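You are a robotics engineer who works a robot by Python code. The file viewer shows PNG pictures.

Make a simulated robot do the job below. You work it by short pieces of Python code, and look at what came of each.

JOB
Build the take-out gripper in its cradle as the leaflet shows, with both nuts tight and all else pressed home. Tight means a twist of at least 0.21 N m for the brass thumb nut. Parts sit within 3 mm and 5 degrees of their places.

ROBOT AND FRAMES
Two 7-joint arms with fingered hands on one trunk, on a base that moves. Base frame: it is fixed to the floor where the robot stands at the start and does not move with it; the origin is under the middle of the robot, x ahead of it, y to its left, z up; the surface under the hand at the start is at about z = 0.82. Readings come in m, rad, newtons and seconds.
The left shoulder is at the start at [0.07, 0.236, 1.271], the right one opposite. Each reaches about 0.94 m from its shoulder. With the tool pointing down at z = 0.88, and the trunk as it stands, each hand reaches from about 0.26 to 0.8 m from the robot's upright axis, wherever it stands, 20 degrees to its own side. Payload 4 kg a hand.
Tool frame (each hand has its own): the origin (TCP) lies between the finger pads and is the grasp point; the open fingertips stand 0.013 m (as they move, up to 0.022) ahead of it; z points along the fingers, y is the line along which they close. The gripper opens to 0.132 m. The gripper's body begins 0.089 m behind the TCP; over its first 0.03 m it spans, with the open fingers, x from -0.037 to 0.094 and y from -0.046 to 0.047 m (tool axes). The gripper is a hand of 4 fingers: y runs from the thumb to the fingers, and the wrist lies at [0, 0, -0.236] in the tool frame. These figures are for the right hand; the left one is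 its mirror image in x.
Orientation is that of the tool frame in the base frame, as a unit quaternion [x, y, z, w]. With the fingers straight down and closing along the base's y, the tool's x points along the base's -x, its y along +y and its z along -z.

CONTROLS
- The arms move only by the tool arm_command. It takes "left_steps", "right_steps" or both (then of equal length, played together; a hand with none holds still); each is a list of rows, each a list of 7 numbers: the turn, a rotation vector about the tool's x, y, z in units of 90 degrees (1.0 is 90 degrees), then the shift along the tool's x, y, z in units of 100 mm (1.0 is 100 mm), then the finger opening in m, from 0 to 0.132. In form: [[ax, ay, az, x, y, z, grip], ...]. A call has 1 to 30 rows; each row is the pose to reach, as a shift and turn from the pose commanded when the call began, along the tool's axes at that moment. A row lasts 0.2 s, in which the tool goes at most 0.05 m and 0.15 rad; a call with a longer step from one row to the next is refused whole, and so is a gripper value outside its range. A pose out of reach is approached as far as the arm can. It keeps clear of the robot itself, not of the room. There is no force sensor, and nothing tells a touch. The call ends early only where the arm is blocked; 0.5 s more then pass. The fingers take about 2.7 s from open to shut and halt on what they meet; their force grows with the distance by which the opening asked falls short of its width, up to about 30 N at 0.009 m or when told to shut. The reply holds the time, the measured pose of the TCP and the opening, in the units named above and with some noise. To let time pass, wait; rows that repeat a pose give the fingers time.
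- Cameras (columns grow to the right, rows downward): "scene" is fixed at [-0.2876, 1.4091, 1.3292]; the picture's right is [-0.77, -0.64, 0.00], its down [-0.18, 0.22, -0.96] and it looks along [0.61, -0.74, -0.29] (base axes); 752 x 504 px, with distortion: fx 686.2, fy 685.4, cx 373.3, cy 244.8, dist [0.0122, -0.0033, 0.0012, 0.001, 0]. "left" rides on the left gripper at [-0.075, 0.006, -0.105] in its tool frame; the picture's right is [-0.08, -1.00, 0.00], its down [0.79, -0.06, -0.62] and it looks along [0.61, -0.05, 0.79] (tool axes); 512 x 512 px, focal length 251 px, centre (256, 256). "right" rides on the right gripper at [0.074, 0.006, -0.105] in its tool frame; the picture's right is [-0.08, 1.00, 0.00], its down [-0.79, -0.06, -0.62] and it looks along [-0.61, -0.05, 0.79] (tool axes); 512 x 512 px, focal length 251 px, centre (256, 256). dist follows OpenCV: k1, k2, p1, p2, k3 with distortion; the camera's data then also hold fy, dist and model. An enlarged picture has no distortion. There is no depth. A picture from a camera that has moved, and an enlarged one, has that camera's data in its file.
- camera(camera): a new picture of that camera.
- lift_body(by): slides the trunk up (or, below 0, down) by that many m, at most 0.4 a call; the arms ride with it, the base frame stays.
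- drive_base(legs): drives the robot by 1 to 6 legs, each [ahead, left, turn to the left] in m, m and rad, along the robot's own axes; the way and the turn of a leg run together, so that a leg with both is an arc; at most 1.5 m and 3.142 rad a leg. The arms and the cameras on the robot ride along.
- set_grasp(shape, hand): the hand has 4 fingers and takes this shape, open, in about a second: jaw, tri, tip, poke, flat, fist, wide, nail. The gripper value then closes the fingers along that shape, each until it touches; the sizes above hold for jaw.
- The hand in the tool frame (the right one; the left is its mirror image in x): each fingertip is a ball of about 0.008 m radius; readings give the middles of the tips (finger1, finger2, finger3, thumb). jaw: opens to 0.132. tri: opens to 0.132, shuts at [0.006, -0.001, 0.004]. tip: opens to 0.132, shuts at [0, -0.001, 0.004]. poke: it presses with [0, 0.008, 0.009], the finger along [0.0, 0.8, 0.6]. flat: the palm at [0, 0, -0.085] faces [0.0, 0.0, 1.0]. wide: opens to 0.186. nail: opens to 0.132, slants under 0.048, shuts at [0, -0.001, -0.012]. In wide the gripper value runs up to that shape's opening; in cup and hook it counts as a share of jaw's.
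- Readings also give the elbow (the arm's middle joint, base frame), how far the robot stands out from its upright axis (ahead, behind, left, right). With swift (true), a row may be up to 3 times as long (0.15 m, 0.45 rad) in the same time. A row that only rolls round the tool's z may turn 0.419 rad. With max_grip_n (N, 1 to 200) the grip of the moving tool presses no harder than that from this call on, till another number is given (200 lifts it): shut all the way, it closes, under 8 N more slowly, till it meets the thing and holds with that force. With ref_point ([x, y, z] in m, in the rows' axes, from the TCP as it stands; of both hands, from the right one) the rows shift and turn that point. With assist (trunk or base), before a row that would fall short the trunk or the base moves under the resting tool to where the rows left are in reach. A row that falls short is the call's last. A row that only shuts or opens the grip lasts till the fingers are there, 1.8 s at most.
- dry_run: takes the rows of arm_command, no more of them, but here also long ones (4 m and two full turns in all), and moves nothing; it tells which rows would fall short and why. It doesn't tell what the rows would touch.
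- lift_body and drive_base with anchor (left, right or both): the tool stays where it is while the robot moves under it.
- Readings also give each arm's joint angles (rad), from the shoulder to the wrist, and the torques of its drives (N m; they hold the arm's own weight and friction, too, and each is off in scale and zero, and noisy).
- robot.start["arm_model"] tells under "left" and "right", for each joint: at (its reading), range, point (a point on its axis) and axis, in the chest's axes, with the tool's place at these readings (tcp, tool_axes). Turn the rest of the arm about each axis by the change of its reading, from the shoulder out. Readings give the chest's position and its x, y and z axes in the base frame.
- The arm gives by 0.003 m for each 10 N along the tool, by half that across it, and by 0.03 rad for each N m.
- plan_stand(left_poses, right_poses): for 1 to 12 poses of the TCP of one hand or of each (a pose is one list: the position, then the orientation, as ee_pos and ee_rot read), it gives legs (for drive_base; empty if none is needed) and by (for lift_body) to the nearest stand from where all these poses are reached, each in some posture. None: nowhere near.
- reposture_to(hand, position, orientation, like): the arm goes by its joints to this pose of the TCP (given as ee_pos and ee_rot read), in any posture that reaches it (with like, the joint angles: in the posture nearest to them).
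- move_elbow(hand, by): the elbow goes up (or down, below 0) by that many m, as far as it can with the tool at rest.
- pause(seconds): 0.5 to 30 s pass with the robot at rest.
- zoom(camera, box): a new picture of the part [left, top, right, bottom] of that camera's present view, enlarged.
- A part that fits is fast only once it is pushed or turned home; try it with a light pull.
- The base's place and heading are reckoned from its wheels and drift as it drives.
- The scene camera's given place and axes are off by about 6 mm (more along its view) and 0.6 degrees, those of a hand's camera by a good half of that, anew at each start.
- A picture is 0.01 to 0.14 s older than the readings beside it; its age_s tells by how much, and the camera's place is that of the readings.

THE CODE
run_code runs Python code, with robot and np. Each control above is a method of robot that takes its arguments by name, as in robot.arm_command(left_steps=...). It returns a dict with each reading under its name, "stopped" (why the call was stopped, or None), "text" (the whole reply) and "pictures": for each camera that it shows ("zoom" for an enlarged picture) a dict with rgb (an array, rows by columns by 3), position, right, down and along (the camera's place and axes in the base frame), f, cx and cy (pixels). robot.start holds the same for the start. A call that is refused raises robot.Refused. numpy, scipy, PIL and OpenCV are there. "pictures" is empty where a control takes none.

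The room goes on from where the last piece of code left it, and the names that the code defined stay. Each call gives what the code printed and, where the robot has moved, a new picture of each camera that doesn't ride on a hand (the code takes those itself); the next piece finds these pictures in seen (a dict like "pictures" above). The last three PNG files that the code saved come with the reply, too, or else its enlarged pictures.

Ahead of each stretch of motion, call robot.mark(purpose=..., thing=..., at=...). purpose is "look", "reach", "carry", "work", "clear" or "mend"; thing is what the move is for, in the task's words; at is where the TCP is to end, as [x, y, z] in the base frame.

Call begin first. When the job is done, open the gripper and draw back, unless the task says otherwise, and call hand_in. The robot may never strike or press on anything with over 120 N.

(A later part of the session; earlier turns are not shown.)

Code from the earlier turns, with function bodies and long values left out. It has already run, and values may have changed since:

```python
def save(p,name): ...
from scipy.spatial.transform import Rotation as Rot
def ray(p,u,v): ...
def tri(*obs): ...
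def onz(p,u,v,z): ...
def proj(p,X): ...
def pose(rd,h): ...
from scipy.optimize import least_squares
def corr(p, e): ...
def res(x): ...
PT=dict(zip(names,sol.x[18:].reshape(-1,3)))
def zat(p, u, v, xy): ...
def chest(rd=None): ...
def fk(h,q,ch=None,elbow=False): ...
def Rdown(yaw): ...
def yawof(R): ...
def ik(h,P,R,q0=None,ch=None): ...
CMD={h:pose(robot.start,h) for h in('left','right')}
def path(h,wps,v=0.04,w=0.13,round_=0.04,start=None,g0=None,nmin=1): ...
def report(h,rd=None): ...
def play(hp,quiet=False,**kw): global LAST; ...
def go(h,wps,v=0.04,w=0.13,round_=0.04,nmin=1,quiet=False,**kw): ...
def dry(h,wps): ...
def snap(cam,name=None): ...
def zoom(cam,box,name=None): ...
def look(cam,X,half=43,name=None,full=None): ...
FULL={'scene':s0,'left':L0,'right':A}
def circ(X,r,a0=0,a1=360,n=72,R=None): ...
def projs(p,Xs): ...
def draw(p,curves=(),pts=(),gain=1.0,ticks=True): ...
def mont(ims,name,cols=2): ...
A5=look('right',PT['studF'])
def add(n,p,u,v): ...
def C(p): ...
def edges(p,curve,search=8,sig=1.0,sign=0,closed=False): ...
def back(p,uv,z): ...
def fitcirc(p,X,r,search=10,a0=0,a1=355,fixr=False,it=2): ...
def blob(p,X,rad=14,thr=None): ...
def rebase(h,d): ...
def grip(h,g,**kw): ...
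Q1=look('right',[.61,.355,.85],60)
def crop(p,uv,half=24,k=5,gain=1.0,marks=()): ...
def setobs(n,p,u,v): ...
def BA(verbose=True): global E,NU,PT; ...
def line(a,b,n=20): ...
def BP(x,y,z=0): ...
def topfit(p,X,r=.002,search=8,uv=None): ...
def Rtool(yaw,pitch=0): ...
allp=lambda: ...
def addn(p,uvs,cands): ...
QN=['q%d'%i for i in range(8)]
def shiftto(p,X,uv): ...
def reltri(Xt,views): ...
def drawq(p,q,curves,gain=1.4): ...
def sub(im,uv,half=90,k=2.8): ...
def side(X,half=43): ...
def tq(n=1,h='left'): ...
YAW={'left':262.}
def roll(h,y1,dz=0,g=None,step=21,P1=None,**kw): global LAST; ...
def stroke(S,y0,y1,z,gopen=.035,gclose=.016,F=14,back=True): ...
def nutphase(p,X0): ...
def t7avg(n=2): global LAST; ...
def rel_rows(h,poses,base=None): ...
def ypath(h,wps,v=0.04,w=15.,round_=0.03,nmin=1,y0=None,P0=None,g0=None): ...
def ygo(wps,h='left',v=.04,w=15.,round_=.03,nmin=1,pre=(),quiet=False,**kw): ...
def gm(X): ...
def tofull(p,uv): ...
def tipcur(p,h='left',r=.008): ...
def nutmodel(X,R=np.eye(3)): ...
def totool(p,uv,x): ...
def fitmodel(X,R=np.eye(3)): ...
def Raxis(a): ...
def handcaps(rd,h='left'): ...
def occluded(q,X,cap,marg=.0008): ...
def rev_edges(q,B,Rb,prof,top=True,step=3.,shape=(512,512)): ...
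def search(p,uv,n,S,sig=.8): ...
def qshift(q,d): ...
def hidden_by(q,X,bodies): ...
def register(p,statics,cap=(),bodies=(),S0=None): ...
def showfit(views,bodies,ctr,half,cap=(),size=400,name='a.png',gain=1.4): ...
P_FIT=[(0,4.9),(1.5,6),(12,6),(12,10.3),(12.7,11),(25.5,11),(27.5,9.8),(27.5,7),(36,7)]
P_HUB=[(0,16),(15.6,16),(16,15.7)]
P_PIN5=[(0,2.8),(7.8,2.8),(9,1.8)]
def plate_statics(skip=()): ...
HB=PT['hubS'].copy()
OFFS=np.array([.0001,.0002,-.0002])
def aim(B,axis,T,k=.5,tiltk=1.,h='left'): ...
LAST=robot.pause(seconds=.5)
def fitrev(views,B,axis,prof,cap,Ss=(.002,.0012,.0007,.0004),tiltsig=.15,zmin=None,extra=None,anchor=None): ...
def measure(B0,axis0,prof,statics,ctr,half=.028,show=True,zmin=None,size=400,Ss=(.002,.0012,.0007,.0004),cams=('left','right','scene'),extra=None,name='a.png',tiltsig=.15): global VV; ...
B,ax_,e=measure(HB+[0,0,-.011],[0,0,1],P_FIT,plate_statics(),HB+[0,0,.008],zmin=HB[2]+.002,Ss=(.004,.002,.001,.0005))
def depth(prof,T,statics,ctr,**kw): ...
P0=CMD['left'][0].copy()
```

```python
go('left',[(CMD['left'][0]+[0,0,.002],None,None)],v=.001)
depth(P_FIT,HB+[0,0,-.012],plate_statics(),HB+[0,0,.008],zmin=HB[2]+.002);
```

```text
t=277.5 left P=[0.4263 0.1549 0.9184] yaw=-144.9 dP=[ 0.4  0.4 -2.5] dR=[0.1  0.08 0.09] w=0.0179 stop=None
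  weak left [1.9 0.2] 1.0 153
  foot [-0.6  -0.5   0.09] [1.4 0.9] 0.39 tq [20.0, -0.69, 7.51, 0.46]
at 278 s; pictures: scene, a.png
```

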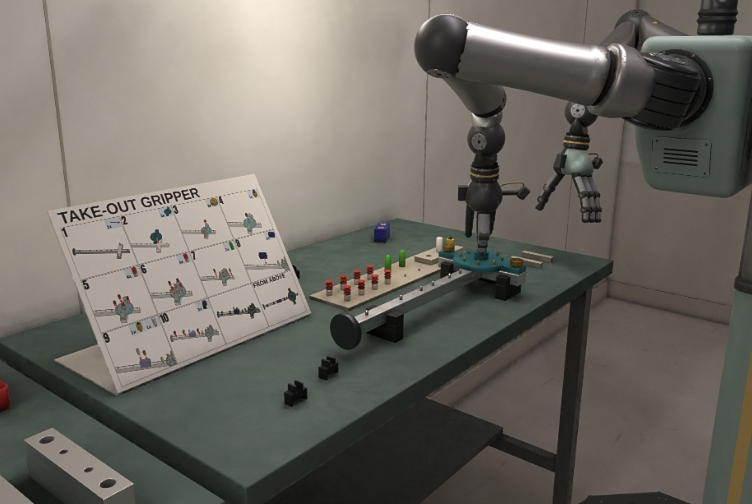

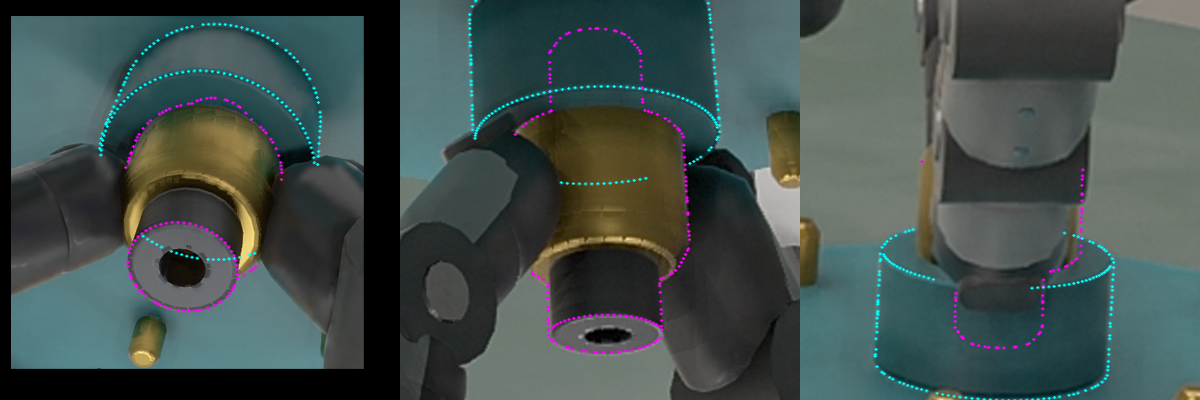

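```python
def cylpts(X,r,h,n=16):
    a=np.linspace(0,2*np.pi,n,endpoint=False);o=[]
    for z in np.arange(0,h+1e-6,.004): o.append(np.c_[X[0]+r*np.cos(a),X[1]+r*np.sin(a),np.full(n,X[2]-z)])
    for rr in np.arange(0,r,.004): o.append(np.c_[X[0]+rr*np.cos(a),X[1]+rr*np.sin(a),np.full(n,X[2])])
    return np.concatenate(o)
def boxpts(x0,x1,y0,y1,z):
    g=np.mgrid[x0:x1+1e-6:.004,y0:y1+1e-6:.004].reshape(2,-1).T;return np.c_[g,np.full(len(g),z)]
CUPS=['cupa','cupb','cupa2','cupb2','cupa3','cupb3','cupa4','cupb4']
OB={n:cylpts(PT[n],.0085,.03) for n in CUPS}
OB.update({n:cylpts(PT[n],.008,.04) for n in('green1','green2')})
OB['white']=cylpts(PT['white'],.008,.035);OB['yellow']=cylpts(PT['yellow'],.009,.025);OB['holder']=boxpts(.584,.635,-.038,.107,.842)
OB['nutF']=cylpts(PT['studF'],.014,.01,24);OB['nutN']=cylpts(PT['studN'],.014,.01,24)
OB['fitting']=np.r_[cylpts(HB+[0,0,.024],.007,.008),cylpts(HB+[0,0,.0155],.011,.015),cylpts(HB,.016,.016,24)]
OB['plate']=np.r_[cylpts(HB-[0,0,.016],.06,.004,90),boxpts(.325,.526,.135,.168,.8885)]
for n in QN: OB[n]=cylpts(PT[n],.003,.008,6)
for i in range(1,8): OB['pin%d'%i]=cylpts(PT['pin%d'%i],.003,.008,6)
OB['beam']=boxpts(.413,.439,.05,.59,.8763);OB['flange']=np.r_[[[.4268+.036*np.cos(a),y,.864+.036*np.sin(a)] for a in np.linspace(0,np.pi,30) for y in(.58,.586,.592)]]
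OB['cradle']=np.r_[boxpts(.39,.46,.48,.505,.869),boxpts(.39,.46,.085,.11,.869),boxpts(.35,.375,.115,.19,.869),boxpts(.477,.502,.115,.19,.869)]
def simcaps(P,R,w,idle):
    rd={'left_ee_pos':P,'left_ee_rot':Rot.from_matrix(R).as_quat(),'left_fingertips':[[-.023,*idle],[0,w/2+.0085,.0048],[.023,*idle],[0,-(w/2+.011),.0035]]}
    cap=handcaps(rd);rs=[8.3,10.8,11]*3+[10.3,13,14]
    return [(a,b,r/1000) for (a,b,_),r in zip(cap,rs)]
def clear(P,yaw,w,skip=(),idles=((.1,-.011),(.078,.004)),ob=None):
    ob=ob or OB;best=(1,'');R=Rdown(yaw) if np.isscalar(yaw) else yaw
    for idle in idles:
        cap=simcaps(np.array(P),R,w,idle)
        for n,X in ob.items():
            if n in skip: continue
            X=X[np.linalg.norm(X[:,:2]-np.array(P)[:2],axis=1)<.13]
            if not len(X): continue
            for k,(a,b,r) in enumerate(cap):
                t=np.clip((X-a)@(b-a)/((b-a)@(b-a)),0,1);d=np.linalg.norm(X-a-t[:,None]*(b-a),axis=1).min()-r
                if d<best[0]: best=(d,n+':'+'IFIT'[k//3])
    return round(best[0]*1000,1),best[1]
ob=dict(OB)
for grp in(('q0','q6','q4','q2'),('q1','q3','q5','q7')):
    for n in grp:
        T=PT[n]-[0,0,.009]
        print(n,[(y,clear(T+[0,0,.029],y,.023,skip=[n,'plate'],ob=ob)[0]) for y in range(-70,265,10) if clear(T+[0,0,.029],y,.023,skip=[n,'plate'],ob=ob)[0]>-1])
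        ob['c'+n]=cylpts(T+[0,0,.03],.0085,.03)
```

```text
q0 [(-50, np.float64(0.9)), (-40, np.float64(4.4)), (-30, np.float64(7.1)), (-20, np.float64(10.3)), (-10, np.float64(8.9)), (0, np.float64(8.7)), (10, np.float64(8.9)), (20, np.float64(10.3)), (30, np.float64(11.4)), (40, np.float64(8.6)), (50, np.float64(6.6)), (60, np.float64(5.3)), (70, np.float64(5.2)), (80, np.float64(5.5)), (90, np.float64(0.6)), (140, np.float64(3.4)), (150, np.float64(7.8)), (160, np.float64(10.6)), (170, np.float64(11.2)), (180, np.float64(11.0)), (190, np.float64(11.2)), (200, np.float64(11.5)), (210, np.float64(9.7)), (220, np.float64(8.8)), (230, np.float64(8.7)), (240, np.float64(8.2)), (250, np.float64(8.0)), (260, np.float64(5.8))]
q6 [(-70, np.float64(2.5)), (-60, np.float64(4.6)), (-50, np.float64(2.5)), (-30, np.float64(2.6)), (-20, np.float64(6.7)), (-10, np.float64(-0.5)), (0, np.float64(0.1)), (50, np.float64(3.3)), (60, np.float64(7.7)), (70, np.float64(10.3)), (80, np.float64(10.6)), (90, np.float64(10.7)), (100, np.float64(11.2)), (110, np.float64(11.5)), (120, np.float64(9.6)), (130, np.float64(8.7)), (140, np.float64(8.9)), (150, np.float64(9.8)), (160, np.float64(8.4)), (170, np.float64(5.3)), (180, np.float64(2.3)), (190, np.float64(-0.9)), (220, np.float64(0.6)), (230, np.float64(4.1)), (240, np.float64(6.8)), (250, np.float64(10.1)), (260, np.float64(8.9))]
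q4 [(-40, np.float64(2.4)), (-30, np.float64(7.8)), (-20, np.float64(10.6)), (-10, np.float64(11.2)), (0, np.float64(10.9)), (10, np.float64(11.2)), (20, np.float64(11.5)), (30, np.float64(9.7)), (40, np.float64(8.8)), (50, np.float64(8.6)), (60, np.float64(7.7)), (70, np.float64(7.6)), (80, np.float64(5.4)), (90, np.float64(2.4)), (100, np.float64(-0.8)), (130, np.float64(0.9)), (140, np.float64(4.3)), (150, np.float64(7.1)), (160, np.float64(10.2)), (170, np.float64(8.9)), (180, np.float64(8.6)), (190, np.float64(9.0)), (200, np.float64(10.4)), (210, np.float64(10.7)), (220, np.float64(3.4)), (240, np.float64(2.6)), (250, np.float64(4.7)), (260, np.float64(-0.3))]
q2 [(-70, np.float64(11.5)), (-60, np.float64(9.5)), (-50, np.float64(8.5)), (-40, np.float64(8.7)), (-30, np.float64(9.5)), (-20, np.float64(8.6)), (-10, np.float64(5.5)), (0, np.float64(2.6)), (10, np.float64(-0.7)), (40, np.float64(0.9)), (50, np.float64(4.3)), (60, np.float64(7.1)), (70, np.float64(10.4)), (80, np.float64(9.0)), (90, np.float64(4.4)), (100, np.float64(2.3)), (110, np.float64(2.3)), (120, np.float64(4.5)), (130, np.float64(2.4)), (150, np.float64(2.7)), (160, np.float64(6.9)), (170, np.float64(-0.4)), (240, np.float64(2.5)), (250, np.float64(7.1)), (260, np.float64(-0.3))]
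q1 [(-60, np.float64(-0.8)), (-50, np.float64(3.4)), (-40, np.float64(1.1)), (-10, np.float64(-0.5)), (0, np.float64(2.8)), (10, np.float64(1.5)), (130, np.float64(0.0)), (180, np.float64(0.4))]
q3 [(30, np.float64(-0.6)), (40, np.float64(3.6)), (50, np.float64(0.6)), (80, np.float64(-0.8)), (90, np.float64(2.4)), (100, np.float64(1.5)), (220, np.float64(0.1))]
q5 [(-50, np.float64(0.1)), (120, np.float64(-0.7)), (130, np.float64(3.5)), (140, np.float64(0.5)), (180, np.float64(2.2)), (190, np.float64(1.5))]
q7 [(210, np.float64(-0.7)), (220, np.float64(3.4)), (230, np.float64(1.0)), (260, np.float64(-0.8))]
at 278 s; pictures: none, as the robot has not moved
```

```python
ob=dict(OB)
for n in CUPS:
    P=PT[n]+[0,0,-.001]
    print(n,PT[n],[y for y in range(-20,290,10) if clear(P,y,.028,skip=[n],ob=ob)[0]>4]);ob.pop(n)
def prof_over(p,B,prof,half=.02): 
    return showfit([(p,C(p))],[(B,np.eye(3),prof)],B+[0,0,prof[-1][0]/2000],half,size=500,name=None)[0]
P_CUP=[(0,7),(11,7),(11.1,5.5),(12.6,4.6),(15.4,7.8),(18.4,4.6),(21.4,7.8),(24.4,4.6),(30,8.4)]
zz=look('scene',PT['cupa3'],42)
mont([prof_over(zz,PT['cupa4']-[0,0,.03],P_CUP),prof_over(Q1,PT['cupb']-[0,0,.03],P_CUP),prof_over(A5,PT['cupb']-[0,0,.03],P_CUP)],'a.png',3)
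```

```text
cupa [0.5858 0.2764 0.8577] [30, 40, 50, 60, 70, 80, 100, 110, 120, 130, 140, 150, 250]
cupb [0.6358 0.2764 0.8577] [80, 90, 100, 110, 120, 130, 140, 220, 230, 240, 250, 260, 270, 280]
cupa2 [0.5859 0.3215 0.8577] [30, 40, 50, 60, 70, 80, 100, 110, 120, 130, 140, 150, 210, 230, 240, 250]
cupb2 [0.6359 0.3213 0.8577] [80, 90, 100, 110, 120, 130, 140, 150, 210, 220, 230, 240, 250, 260, 270, 280]
cupa3 [0.586  0.366  0.8577] [30, 40, 50, 60, 70, 80, 100, 110, 120, 130, 140, 150, 210, 220, 230, 240, 250]
cupb3 [0.636  0.3664 0.8577] [50, 80, 90, 100, 110, 120, 130, 140, 150, 210, 220, 230, 240, 250, 260, 270, 280]
cupa4 [0.5862 0.4112 0.8578] [-20, -10, 0, 10, 20, 30, 40, 50, 60, 70, 80, 100, 110, 120, 130, 140, 150, 160, 170, 180, 190, 200, 210, 220, 230, 240, 250]
cupb4 [0.6361 0.4112 0.8578] [-20, -10, 0, 10, 20, 30, 40, 50, 60, 70, 80, 90, 100, 110, 120, 130, 140, 150, 160, 170, 180, 190, 200, 210, 220, 230, 240, 250, 260, 270, 280]
at 278 s; pictures: a.png
```

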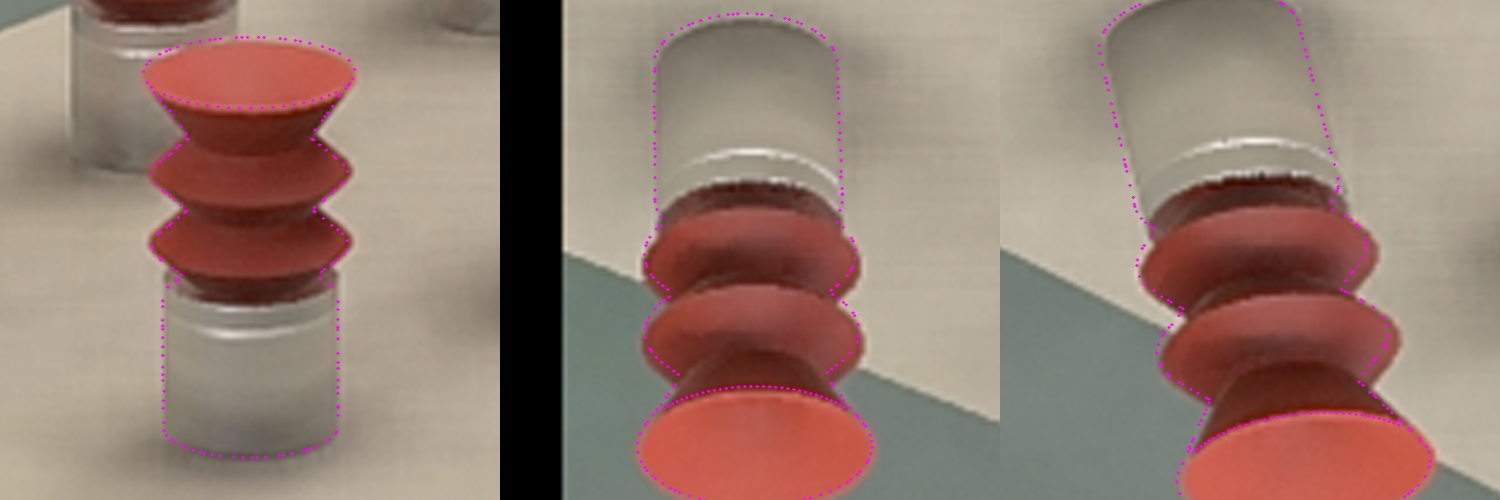

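```python
def checkpath(ps,skip=(),carry=None):
    worst=(99,'',0)
    for i,(P,R,g) in enumerate(ps):
        c=clear(P,R,max(g,.014),skip=skip,idles=((.1,-.011),(.078,.004)) if carry else((.1,-.011),(.092,-.004)))
        if c[0]<worst[0]: worst=(c[0],c[1],i)
        if carry:
            for n,X in OB.items():
                if n in skip: continue
                m=np.linalg.norm(X[:,:2]-P[:2],axis=1)<carry[0]+.002
                if m.any():
                    d=round((P[2]-carry[1]-X[m,2].max())*1000,1)
                    if d<worst[0]: worst=(d,n+':part',i)
    return worst
def run(ps,y,h='left',quiet=False,**kw):
    prev=CMD[h];big=False
    for P,R,g in ps:
        if np.linalg.norm(P-prev[0])>.0495 or Rot.from_matrix(prev[1].T@R).magnitude()>.148: big=True
        prev=(P,R)
    if big: kw['swift']=True
    rd=play({h:ps},quiet=quiet,**kw);YAW[h]=y;return rd
def untilt(ps,n0=1,n1=5,h='left'):
    """blend the present tilt of the hand out over the first rows"""
    rv=Rot.from_matrix(CMD[h][1]@Rdown(YAW[h]).T).as_rotvec()
    return [(P,Rot.from_rotvec(rv*(1-np.clip((i+1-n0)/(n1-n0),0,1))).as_matrix()@R,g) for i,(P,R,g) in enumerate(ps)]
def seetop(X,r,search_=22):
    FULL['left']=snap('left');p=look('left',X);Y,rr,e=fitcirc(p,X,r,search_,it=3)
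    # depth from the known radius, blended with the reading
    o=C(p)['position'];k=1+.5*np.clip(r/rr-1,-.02,.02);Y2=o+(Y-o)*k
    P,Rm=pose(LAST,'left');return Y2-P,rr,e,p,Y
def to_hover(X,yaw,w,thing,zt=.955,zh=.02,rise=.03,skip=()):
    robot.mark(purpose='reach',thing=thing,at=[float(X[0]),float(X[1]),float(X[2])])
    P0=CMD['left'][0].copy();y0=YAW['left'];z1=max(zt,P0[2]+rise)
    ps,y=ypath('left',[(P0+[0,0,rise*.6],y0,None),([P0[0],P0[1],z1],y0+np.clip(yaw-y0,-8,8),None),([X[0],X[1],max(X[2]+zh+.035,min(z1,.945))],yaw,w),([X[0],X[1],X[2]+zh],yaw,w)],v=[.012,.02,.038,.018],w=14,round_=.025)
    ps=untilt(ps,1,6);c=checkpath(ps[2:],skip=skip);print('path',c)
    if c[0]<1.0: print('NOT MOVED');return False
    run(ps,y);return True
robot.mark(purpose='clear',thing='centre fitting',at=[HB[0],HB[1],.96])
play({'left':[(CMD['left'][0]+[0,0,-.002],CMD['left'][1],.03)]*3},quiet=True)
print(LAST['left_gripper_width'])
if to_hover(PT['cupb'],250,.028,'red suction cup',zt=.96):
    d,rr,e,p,Y=seetop(PT['cupb'],.0084);print(Rdown(250).T@d,rr,e,LAST['left_fingertips'])
    mont([FULL['left'],draw(p,[circ(Y,rr)])],'a.png')
```

```text
0.0293
path (np.float64(12.4), 'cupb:F', 12)
t=282.1 left P=[0.6351 0.2767 0.8792] yaw=-109.8 dP=[-0.7  0.3  1.5] dR=[-0.04  0.25  0.21] w=0.0294 stop=None
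[0.0007 0.0004 0.0213] 0.00841775775262009 0.02063240202773669 [[-0.0229, 0.1027, -0.0124], [0.0, 0.0221, 0.0048], [0.0237, 0.1022, -0.0119], [-0.0002, -0.0238, 0.0022]]
at 282 s; pictures: scene, a.png
```

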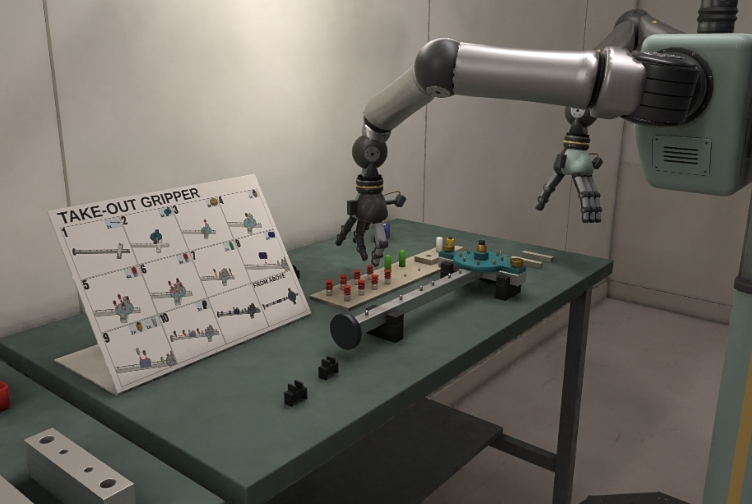

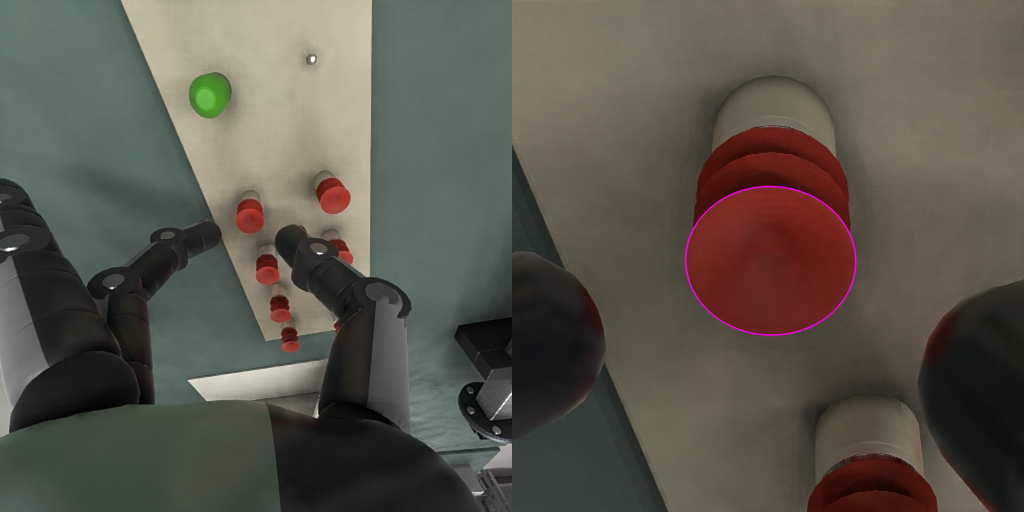

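```python
def down_and_grip(X,r,d,dz,wopen,F=5,wmin=.004,tol=.0014,show=True):
    """d: part's top seen from the TCP; dz: TCP height relative to the top"""
    dP=pose(LAST,'left')[0]-CMD['left'][0]-OFFS
    Pg=CMD['left'][0]+.4*dP+d+[0,0,dz];y=YAW['left']
    ygo([(Pg+[0,0,.008],y,wopen),(Pg,y,wopen)],v=[.009,.006],quiet=True)
    d,rr,e,p,Y=seetop(X,r);dt=CMD['left'][1].T@d;print('top in tool',np.round(dt*1000,1),round(rr*1000,2),round(e,3))
    if e>.15 or abs(dt[0])>.004 or abs(dt[1])>.004: print('NOT GRIPPED');save(draw(p,[circ(Y,rr)]),'a.png');return False
    if abs(dt[0])>tol or abs(dt[1])>.002: ygo([(CMD['left'][0]+[d[0]*.8,d[1]*.8,0],y,wopen)],v=.001,quiet=True)
    grip('left',0.0,max_grip_n=F);print(np.array(LAST['left_fingertips'])[[1,3]].ravel())
    if show: mont([draw(p,[circ(Y,rr)]),look('left',X)],'a.png')
    return LAST['left_gripper_width']>wmin
ok=down_and_grip(PT['cupb'],.0084,d,-.0015,.026)
look('scene',PT['cupb'],42,'b.png');
```

```text
top in tool [-0.6 -0.8 -2. ] 8.37 0.026
t=284.7 left P=[0.637  0.278  0.8554] yaw=-109.8 dP=[ 0.9  1.1 -0.2] dR=[-0.04  0.25  0.21] w=0.0125 stop=None
[ 0.      0.0152  0.0038  0.0002 -0.015   0.0038]
at 285 s; pictures: scene, a.png, b.png
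```

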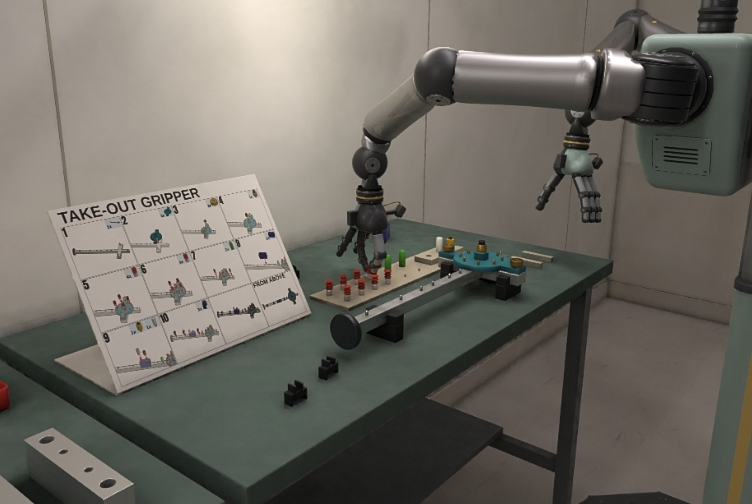

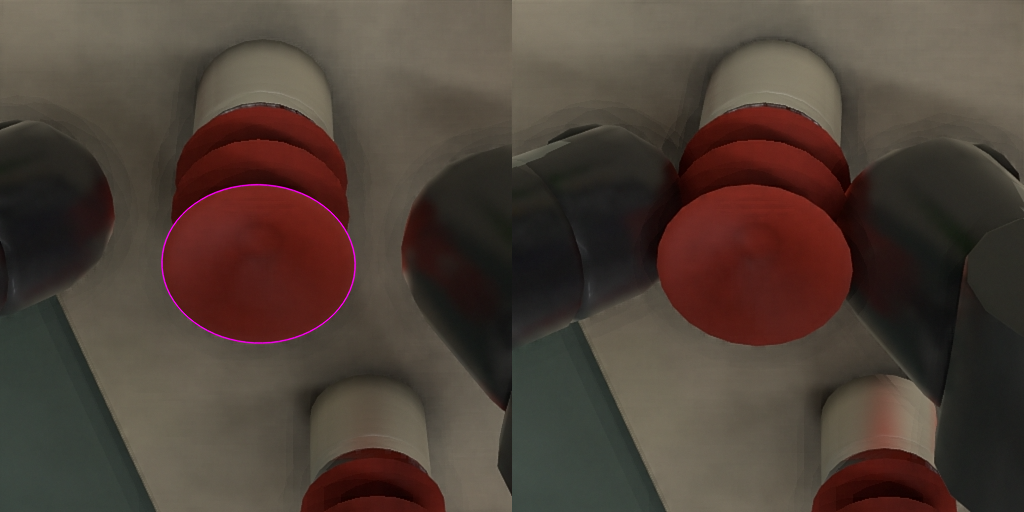

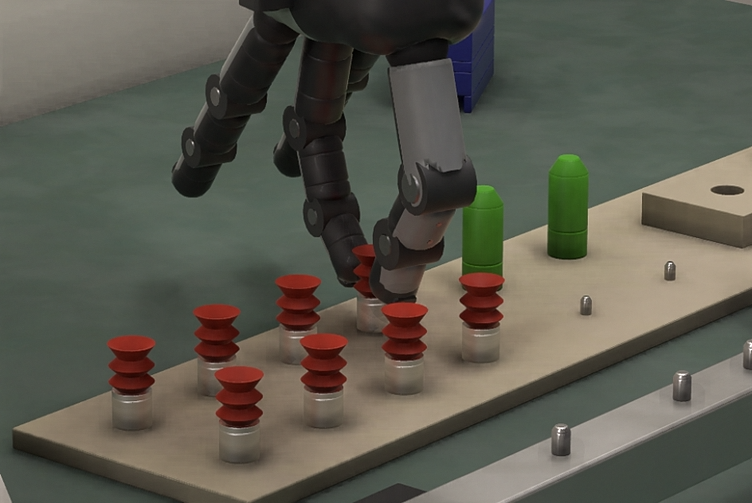

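```python
def inhand(prof,topz,show=False,a0=None):
    """foot and axis of the held part in the tool frame, from the hand camera alone"""
    FULL['left']=snap('left');P,Rm=pose(LAST,'left');H=prof[-1][0]/1000;B0=P+[0,0,topz-H]
    p=look('left',B0+[0,0,H*.6],45);q=C(p);cap=handcaps(LAST)
    Y,rr,e=fitcirc(p,B0+[0,0,H],prof[-1][1]/1000,25,it=3,fixr=True);B0=Y-[0,0,H]
    V=[(p,q)];B,a,e=fitrev(V,B0,[0,0,1],prof,cap,tiltsig=.05)
    if show: showfit(V,[(B,Raxis(a),prof)],B+[0,0,H/2],.02,cap,400,'b.png')
    Bt,at=Rm.T@(B-P),Rm.T@a;print('in hand: foot',np.round(Bt*1000,1),'tilt',np.round(np.degrees(at[:2]),1),e)
    return Bt,at,e
def lift(dz=.014,v=.005):
    ygo([(CMD['left'][0]+[0,0,dz],None,None)],v=v,quiet=True);return LAST['left_gripper_width']
def carry(T,yaw,Bt,at,gap,thing,zt=.965,r=.0085,skip=(),tiltk=1.,zlow=.95):
    """T: where the foot meets the pin's top"""
    R0=Rdown(yaw);a=R0@at;Rc=Rot.from_rotvec(-tiltk*Rot.from_matrix(Raxis(a)).as_rotvec()).as_matrix();R1=Rc@R0
    Pe=T+[0,0,gap]-R1@Bt-OFFS;robot.mark(purpose='carry',thing=thing,at=[float(v) for v in Pe-[0,0,gap+.008]])
    P0=CMD['left'][0].copy();y0=YAW['left']
    ps,y=ypath('left',[([P0[0],P0[1],max(zlow,P0[2]+.01)],y0+np.clip(yaw-y0,-5,5),None),([Pe[0],Pe[1],zt],yaw,None),(Pe+[0,0,.008],yaw,None),(Pe,yaw,None)],v=[.022,.035,.014,.005],w=8,round_=.03)
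    rv=Rot.from_matrix(Rc).as_rotvec();n=len(ps)
    ps=[(P,Rot.from_rotvec(rv*np.clip((i-3)/max(1,n-9),0,1)).as_matrix()@R,g) for i,(P,R,g) in enumerate(ps)]
    c=checkpath(ps[1:],skip=skip,carry=(r,Bt[2]));print('path',c)
    if c[0]<1.0: print('NOT MOVED');return False
    run(ps,y);return True
OB.pop('cupb')
print(lift())
Bt,at,e=inhand(P_CUP,.002,True)
def pinstat(n,placed=()):
    return [(PT[n]-[0,0,.009],P_PIN5),(PT['hubS']-[0,0,.016],P_HUB)]+[(PT[m]-[0,0,.009],P_PIN5) for m in QN if m!=n and m not in placed]
PLACED=[]
def others(): return [(HB-[0,0,.012],np.eye(3),P_FIT)]+[(PT[m]-[0,0,.009],np.eye(3),P_CUP) for m in PLACED]
T=PT['q0'].copy()
if e<1 and abs(at[2])>.985 and carry(T,245,Bt,at,.006,'red suction cup',skip=['q0']):
    B,ax_,e=measure(T+[0,0,.006],[0,0,1],P_CUP,pinstat('q0'),T+[0,0,.012],.024,extra=others());print((B-T)*1000,np.degrees(ax_[:2]),e)
```

```text
0.0125
in hand: foot [-1.2 -0.6 26.7] tilt [-0.6  2.5] 0.16
path (np.float64(14.9), 'plate:part', 13)
t=289.5 left P=[0.4685 0.1707 0.9303] yaw=-115.0 dP=[1.4 0.4 0.2] dR=[-0.16  0.07 -0.01] w=0.0125 stop=None
numpy/_core/fromnumeric.py:3860: RuntimeWarning: Mean of empty slice.
  return _methods._mean(a, axis=axis, dtype=dtype,
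numpy/_core/_methods.py:144: RuntimeWarning: invalid value encountered in scalar divide
  ret = ret.dtype.type(ret / rcount)
  weak left [0.  1.2] nan 0
[ 0.7028 -0.8134  6.3966] [ 0.078  -0.0398] 0.25
at 289 s; pictures: scene, b.png, a.png
```

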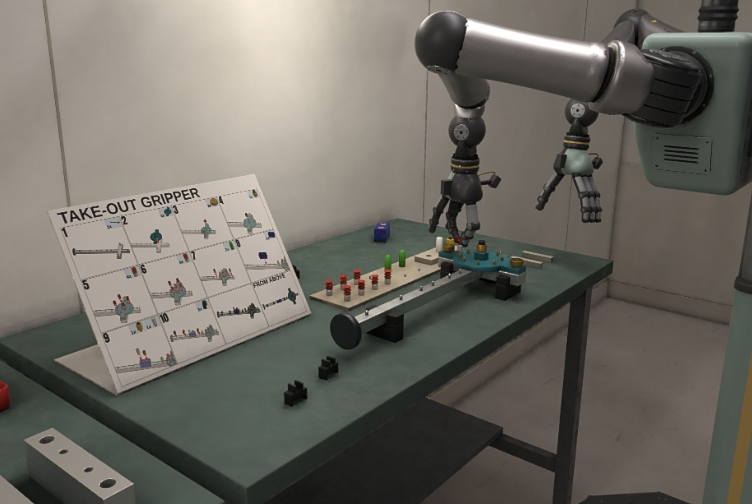

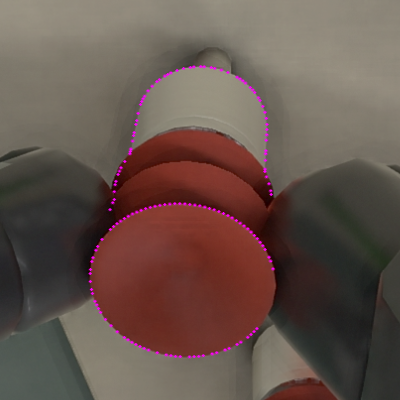

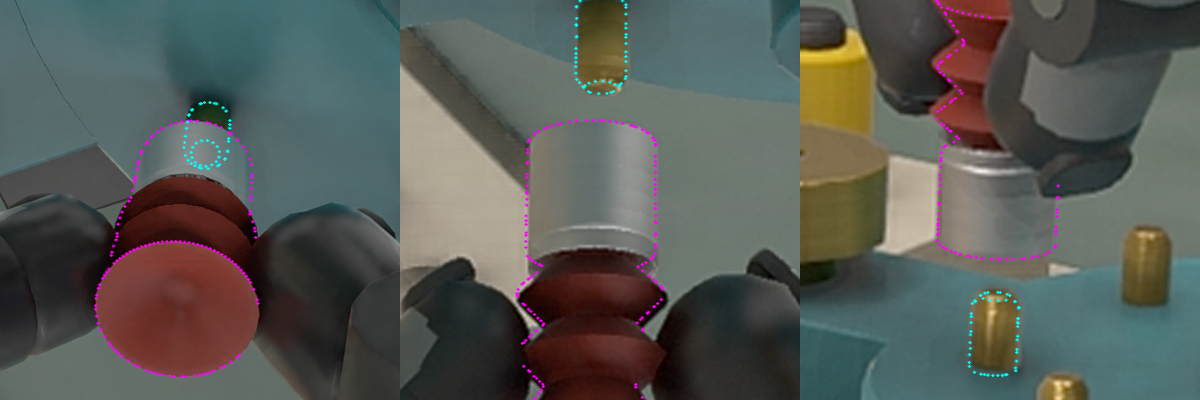

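```python
import warnings;warnings.filterwarnings('ignore')
def fitrev(views,B,axis,prof,cap,Ss=(.002,.0012,.0007,.0004),tiltsig=.15,zmin=None,extra=None,lsig=None):
    B=np.array(B,float);B0=B.copy();t=np.array(axis[:2])/axis[2];dep=np.zeros(3)
    def mv(p,q,dp):
        if p['cam']!='left' or lsig is None: return q
        q=dict(q);q['position']=q['position']+q['right']*dp[0]+q['down']*dp[1]+q['along']*dp[2];return q
    sg=np.array(lsig if lsig is not None else [1e-4]*3)
    for S in Ss:
        Rb=Raxis([*t,1]);data=[]
        for p,q0 in views:
            q=mv(p,q0,dep);X,N=rev_edges(q,B,Rb,prof);Xw=X@Rb.T+B;ok=~occluded(q,Xw,cap,.0003 if p['cam']!='left' else -.0005)
            if zmin is not None: ok&=Xw[:,2]>zmin
            if extra: ok&=~hidden_by(q,Xw,extra)
            X,N,Xw=X[ok],N[ok],Xw[ok]
            if len(X)<3: continue
            pxm=q['f']/np.linalg.norm(B-q['position']);uv=projs(q,Xw);o,w=search(p,uv,N,max(2,S*pxm));data.append((p,q0,X,N,uv+o[:,None]*N,w,pxm))
        fs=max(1,S*1500)
        def f(x):
            Rb=Raxis([x[3]*50,x[4]*50,1]);r=np.concatenate([((projs(mv(p,q,x[5:]),X@Rb.T+x[:3])-tg)*N).sum(1)*w/max(1,pxm*.00015) for p,q,X,N,tg,w,pxm in data])
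            r=np.sign(r)*fs*np.sqrt(np.log1p((r/fs)**2))
            return np.concatenate([r,x[3:5]*50/tiltsig,(x[:3]-B0)/.004,x[5:]/sg])
        s=least_squares(f,np.r_[B,t/50,dep],x_scale=1e-3);B=s.x[:3];t=s.x[3:5]*50;dep=s.x[5:]
    global FITN;FITN={d[0]['cam']:int((d[5]>.3).sum()) for d in data}
    for i,(p,q) in enumerate(views): views[i]=(p,mv(p,q,dep))
    return B,np.array([*t,1])/np.linalg.norm([*t,1]),round(float(np.median(np.abs(s.fun[np.abs(s.fun)>1e-9]))),2)
def measure(B0,axis0,prof,statics,ctr,half=.028,show=True,zmin=None,size=360,Ss=(.002,.0012,.0007,.0004),cams=('left','right','scene'),extra=None,name='a.png',tiltsig=.15):
    FULL['right']=snap('right');FULL['left']=snap('left');cap=handcaps(LAST);V=[];lsig=[.0003,.0003,.0004];info=[]
    for c in cams:
        if c=='left':
            us=np.array([proj(C(FULL['left']),x) for x in(statics[0][0],B0+[0,0,prof[-1][0]/1000])]);u=us.mean(0);hf=max(45,abs(us[0,1]-us[1,1])/2+26);p=zoom('left',[u[0]-hf,u[1]-hf,u[0]+hf,u[1]+hf]);pr=zoom('left',[130,85,370,325])
        else: pr=p=look(c,ctr,43 if c=='right' else 42)
        try: q,d,e,n=register(pr,statics,cap,[(B0,np.eye(3),prof)]+list(extra or []))
        except Exception as ex: d,e,n=np.zeros(2),9,0
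        good=n>=25 and e<.9 and np.linalg.norm(d)<.0035;info.append(f"{c[0]}{np.round(d*1000,1)} {e:.2f}/{n}{'' if good else ' WEAK'}")
        if c=='left' and good: lsig=[.0001,.0001,.0003]
        if good or c=='left': V.append((p,qshift(C(p),d if good else [0,0])))
    B,a,e=fitrev(V,B0,axis0,prof,cap,Ss=Ss,zmin=zmin,extra=extra,tiltsig=tiltsig,lsig=lsig)
    global VV;VV=V;print('  reg',' '.join(info),FITN)
    if show: showfit(V,[(B,Raxis(a),prof)]+[(b,np.eye(3),pr) for b,pr in statics[:1]],ctr,half,cap,size,name)
    return B,a,e
B,ax_,e=measure(B,ax_,P_CUP,pinstat('q0'),T+[0,0,.012],.024,extra=others());print((B-T)*1000,np.degrees(ax_[:2]),e)
```

```text
reg l[-0.2  1.4] 0.46/217 r[0.4 0. ] 0.43/284 s[-0.8  0.5] 0.37/246 {'left': 174, 'right': 129, 'scene': 69}
[ 0.655  -0.599   6.3577] [-0.0762 -0.0395] 0.24
at 289 s; pictures: a.png
```

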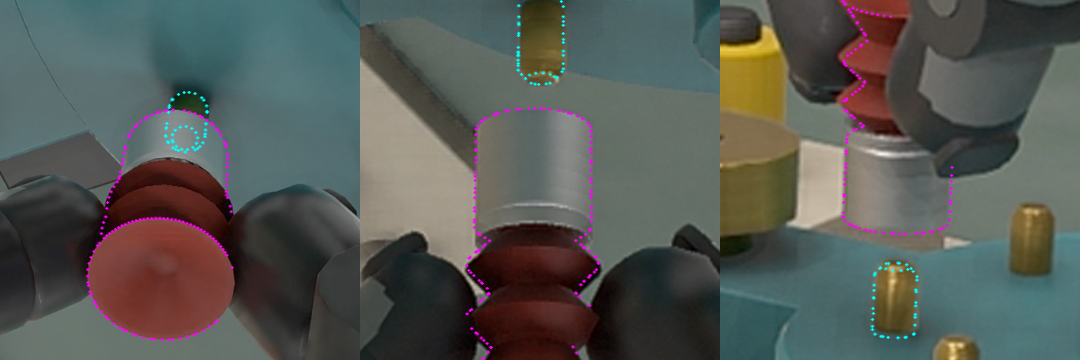

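```python
def servo(T,B,a,prof,statics,extra,gap=.0015,tol=.00055,half=.024,zc=.012,maxit=3,**kw):
    for it in range(maxit):
        tk=1. if np.degrees(np.linalg.norm(a[:2]))>1.2 else 0.
        P,R=aim(B,a,T+[0,0,gap],k=0,tiltk=tk)
        if it: P=CMD['left'][0]+(P-CMD['left'][0])*[.8,.8,0 if B[2]-T[2]>.0008 else 1]
        go('left',[(P,R,None)],v=.002,w=.03,nmin=3,quiet=True)
        B,a,e=measure(T+[0,0,gap],[0,0,1],prof,statics,T+[0,0,zc],half,extra=extra,show=False,**kw);print(' at gap',np.round((B-T)*1000,2),np.round(np.degrees(a[:2]),1),e)
        if np.linalg.norm((B-T)[:2])<tol and np.degrees(np.linalg.norm(a[:2]))<2: return B,a,True
    return B,a,False
def enter(T,B,prof,statics,extra,depth_=.0035,half=.024,zc=.010,**kw):
    d=(T-B)*.5;d[2]=T[2]-depth_-B[2]
    go('left',[(CMD['left'][0]+d,None,None)],v=.0013,quiet=True)
    B,a,e=measure(T-[0,0,depth_*.7],[0,0,1],prof,statics,T+[0,0,zc],half,extra=extra,Ss=(.003,.0018,.001,.0005),**kw);print(' entered',np.round((B-T)*1000,2),np.round(np.degrees(a[:2]),1),e);report('left')
    return B,a,(B[2]-T[2]<-.002 and np.degrees(np.linalg.norm(a[:2]))<4)
B,ax_,ok=servo(T,B,ax_,P_CUP,pinstat('q0'),others())
if ok: B,ax_,ok=enter(T,B,P_CUP,pinstat('q0'),others())
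else: showfit(VV,[(B,Raxis(ax_),P_CUP)],T+[0,0,.012],.024,handcaps(LAST))
print(ok)
```

```text
reg l[-0.   1.9] 0.46/223 r[0.3 0.6] 0.48/267 s[-0.9  0.5] 0.39/232 {'left': 184, 'right': 137, 'scene': 68}
 at gap [-0.88 -0.84  1.25] [0.1 0. ] 0.19
  reg l[-0.2  1.4] 0.56/236 r[0.4 0.8] 0.46/266 s[-0.9  0.5] 0.39/232 {'left': 186, 'right': 132, 'scene': 64}
 at gap [-0.63 -0.02  0.69] [-0.   0.1] 0.24
  reg l[0.3 2.1] 0.44/215 r[0.3 0.6] 0.47/274 s[-0.9  0.5] 0.40/232 {'left': 175, 'right': 126, 'scene': 65}
 at gap [0.31 0.22 1.22] [0. 0.] 0.24
  reg l[-0.8  1.7] 0.52/223 r[0.3 0.6] 0.48/256 s[-0.9  0.5] 0.38/218 {'left': 210, 'right': 139, 'scene': 62}
 entered [-0.1  -0.48 -2.75] [0.6 0.5] 0.28
t=293.3 left P=[0.467  0.1721 0.9207] yaw=-115.0 dP=[-0.5  0.7 -0.6] dR=[-0.32  0.11 -0.01] w=0.0125 stop=None
True
at 293 s; pictures: scene, a.png
```

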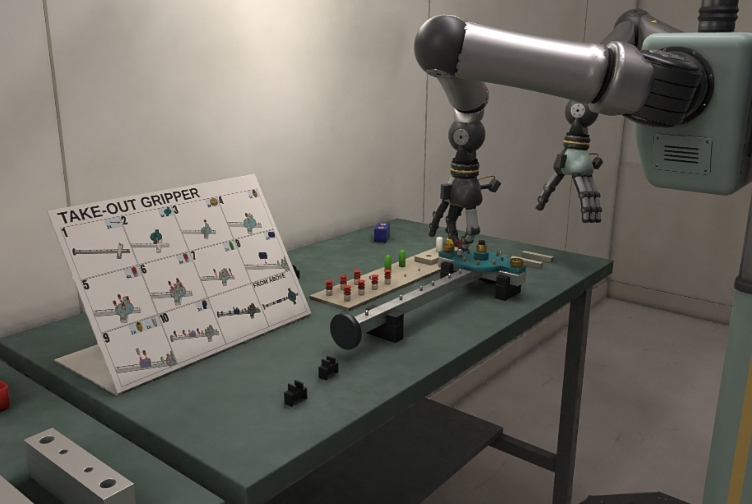

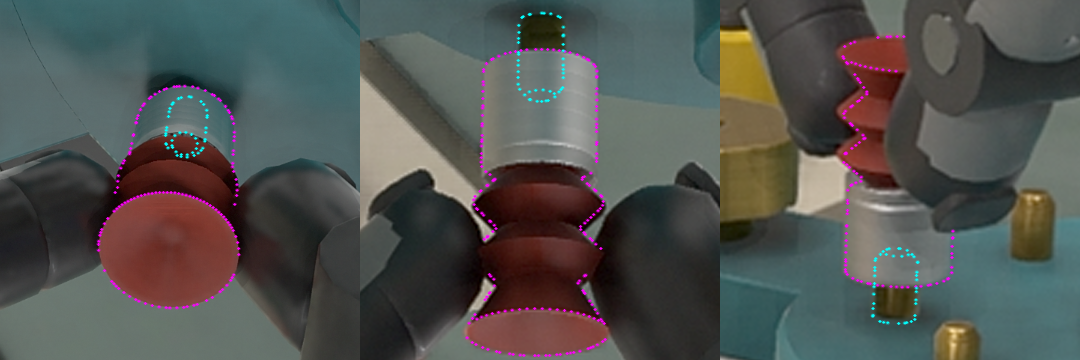

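```python
def press(T,B,prof,statics,extra,thing,over=.0045,F=20,half=.024,zc=.012,**kw):
    """T: the foot's place when home"""
    robot.mark(purpose='work',thing=thing,at=[float(v) for v in CMD['left'][0]+[0,0,T[2]-B[2]]])
    go('left',[(CMD['left'][0]+[0,0,T[2]-B[2]-over],None,None)],v=.002,max_grip_n=F)
    B,a,e=measure(T,[0,0,1],prof,statics,T+[0,0,zc],half,extra=extra,Ss=(.003,.0018,.001,.0005),**kw);print(' pressed',np.round((B-T)*1000,2),np.round(np.degrees(a[:2]),1),e,'tq',LAST['left_joint torques'][:4])
    return B,a
TH=T-[0,0,.009]
B,ax_=press(TH,B,P_CUP,pinstat('q0')[1:],others(),'red suction cup')
```

```text
t=295.0 left P=[0.468  0.1709 0.9136] yaw=-115.0 dP=[ 0.5 -0.5  3. ] dR=[-0.26  0.01 -0.01] w=0.0120 stop=None
  reg l[-0.6  1.2] 0.41/234 r[0.4 0.9] 0.40/257 s[-0.8  0.5] 0.34/225 {'left': 163, 'right': 109, 'scene': 65}
 pressed [-0.23 -0.1   0.33] [-0.3 -1. ] 0.3 tq [16.47, -2.05, 6.17, -0.86]
at 295 s; pictures: scene, a.png
```

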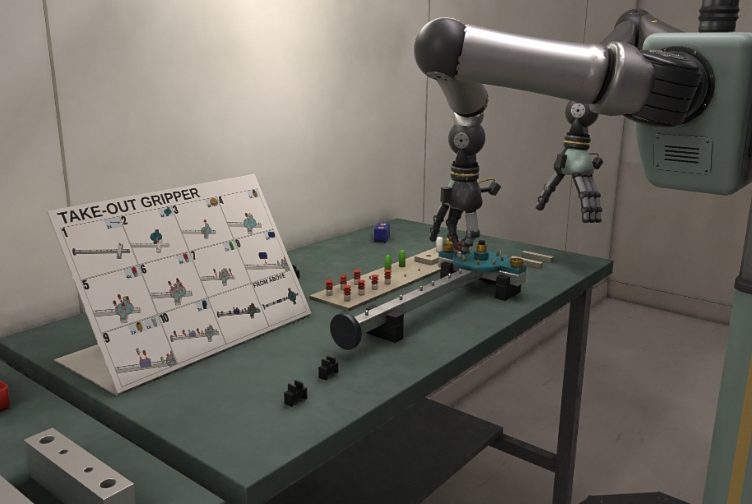

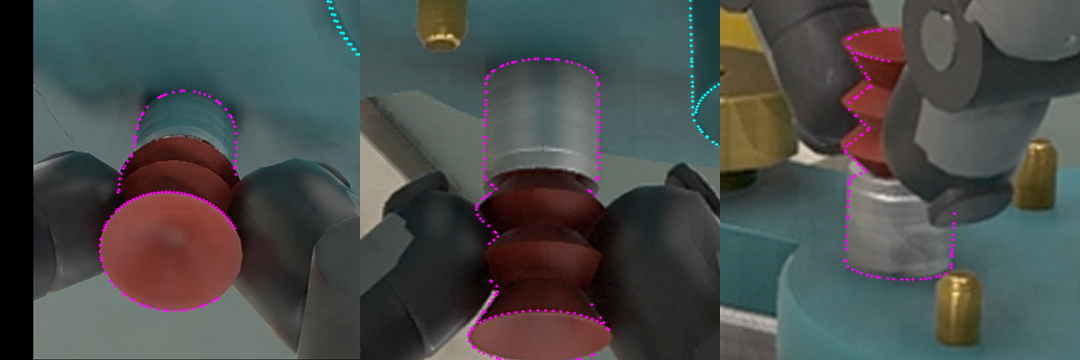

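```python
def pull(T,prof,statics,extra,amount=.0018,half=.024,zc=.012,**kw):
    dz=pose(LAST,'left')[0][2]-CMD['left'][0][2]
    go('left',[(CMD['left'][0]+[0,0,dz+amount+.0005],None,None)],v=.002)
    B,a,e=measure(T,[0,0,1],prof,statics,T+[0,0,zc],half,extra=extra,Ss=(.003,.0018,.001,.0005),**kw);print(' pulled',np.round((B-T)*1000,2),np.round(np.degrees(a[:2]),1),e,'tq',LAST['left_joint torques'][:4])
    return B,a
B,ax_=pull(TH,P_CUP,pinstat('q0')[1:],others())
```

```text
t=296.2 left P=[0.4677 0.1713 0.916 ] yaw=-115.1 dP=[ 0.2 -0.1  0.1] dR=[-0.32  0.11 -0.17] w=0.0121 stop=None
  reg l[0.3 2.3] 0.64/187 r[0.2 0.7] 0.35/254 s[-0.8  0.5] 0.35/228 {'left': 154, 'right': 105, 'scene': 62}
 pulled [-0.08 -0.14  0.36] [-0.3 -1.1] 0.38 tq [21.04, -1.28, 9.07, -1.08]
at 296 s; pictures: scene, a.png
```

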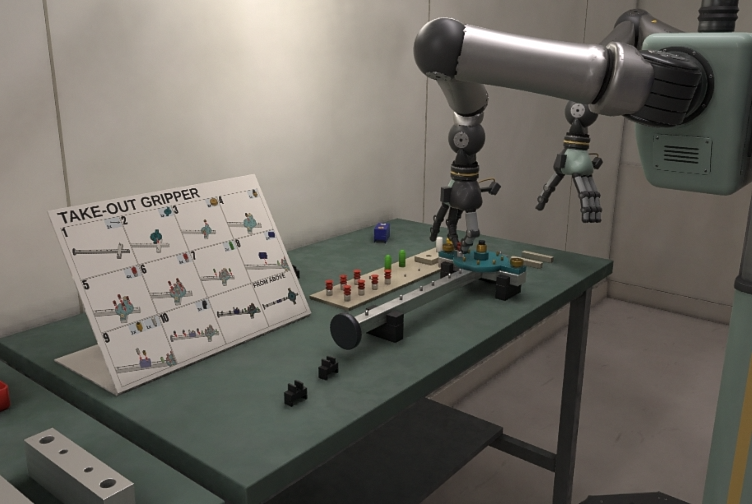

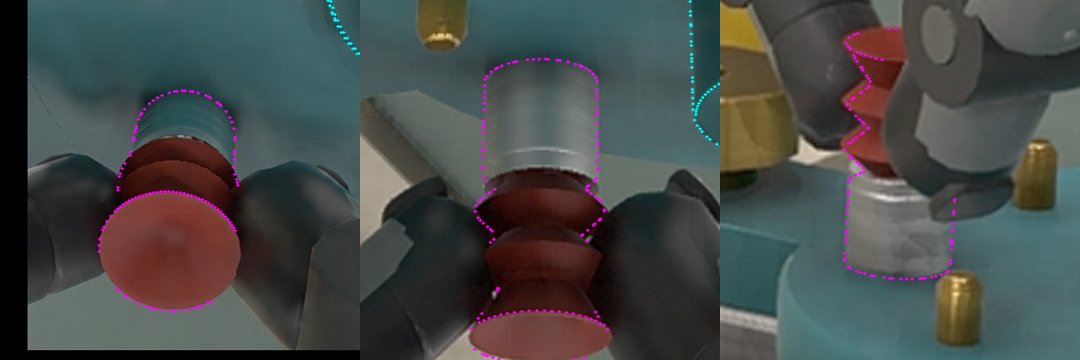

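```python
go('left',[(CMD['left'][0]+[0,0,.002],None,None)],v=.001)
B,a,e=measure(TH,[0,0,1],P_CUP,pinstat('q0')[1:],TH+[0,0,.012],.024,extra=others(),show=False);print(np.round((B-TH)*1000,2),LAST['left_joint torques'][:4])
save(VV[1][0],'a.png')
```

```text
t=297.0 left P=[0.4676 0.1715 0.9163] yaw=-115.1 dP=[ 0.1  0.1 -1.6] dR=[-0.32  0.11 -0.17] w=0.0120 stop=None
  reg l[0.4 2.2] 0.63/186 r[0.4 0.8] 0.40/261 s[-0.8  0.5] 0.33/229 {'left': 167, 'right': 114, 'scene': 64}
[-0.14 -0.12  0.37] [22.37, -0.33, 9.23, -0.57]
at 297 s; pictures: scene, a.png
```

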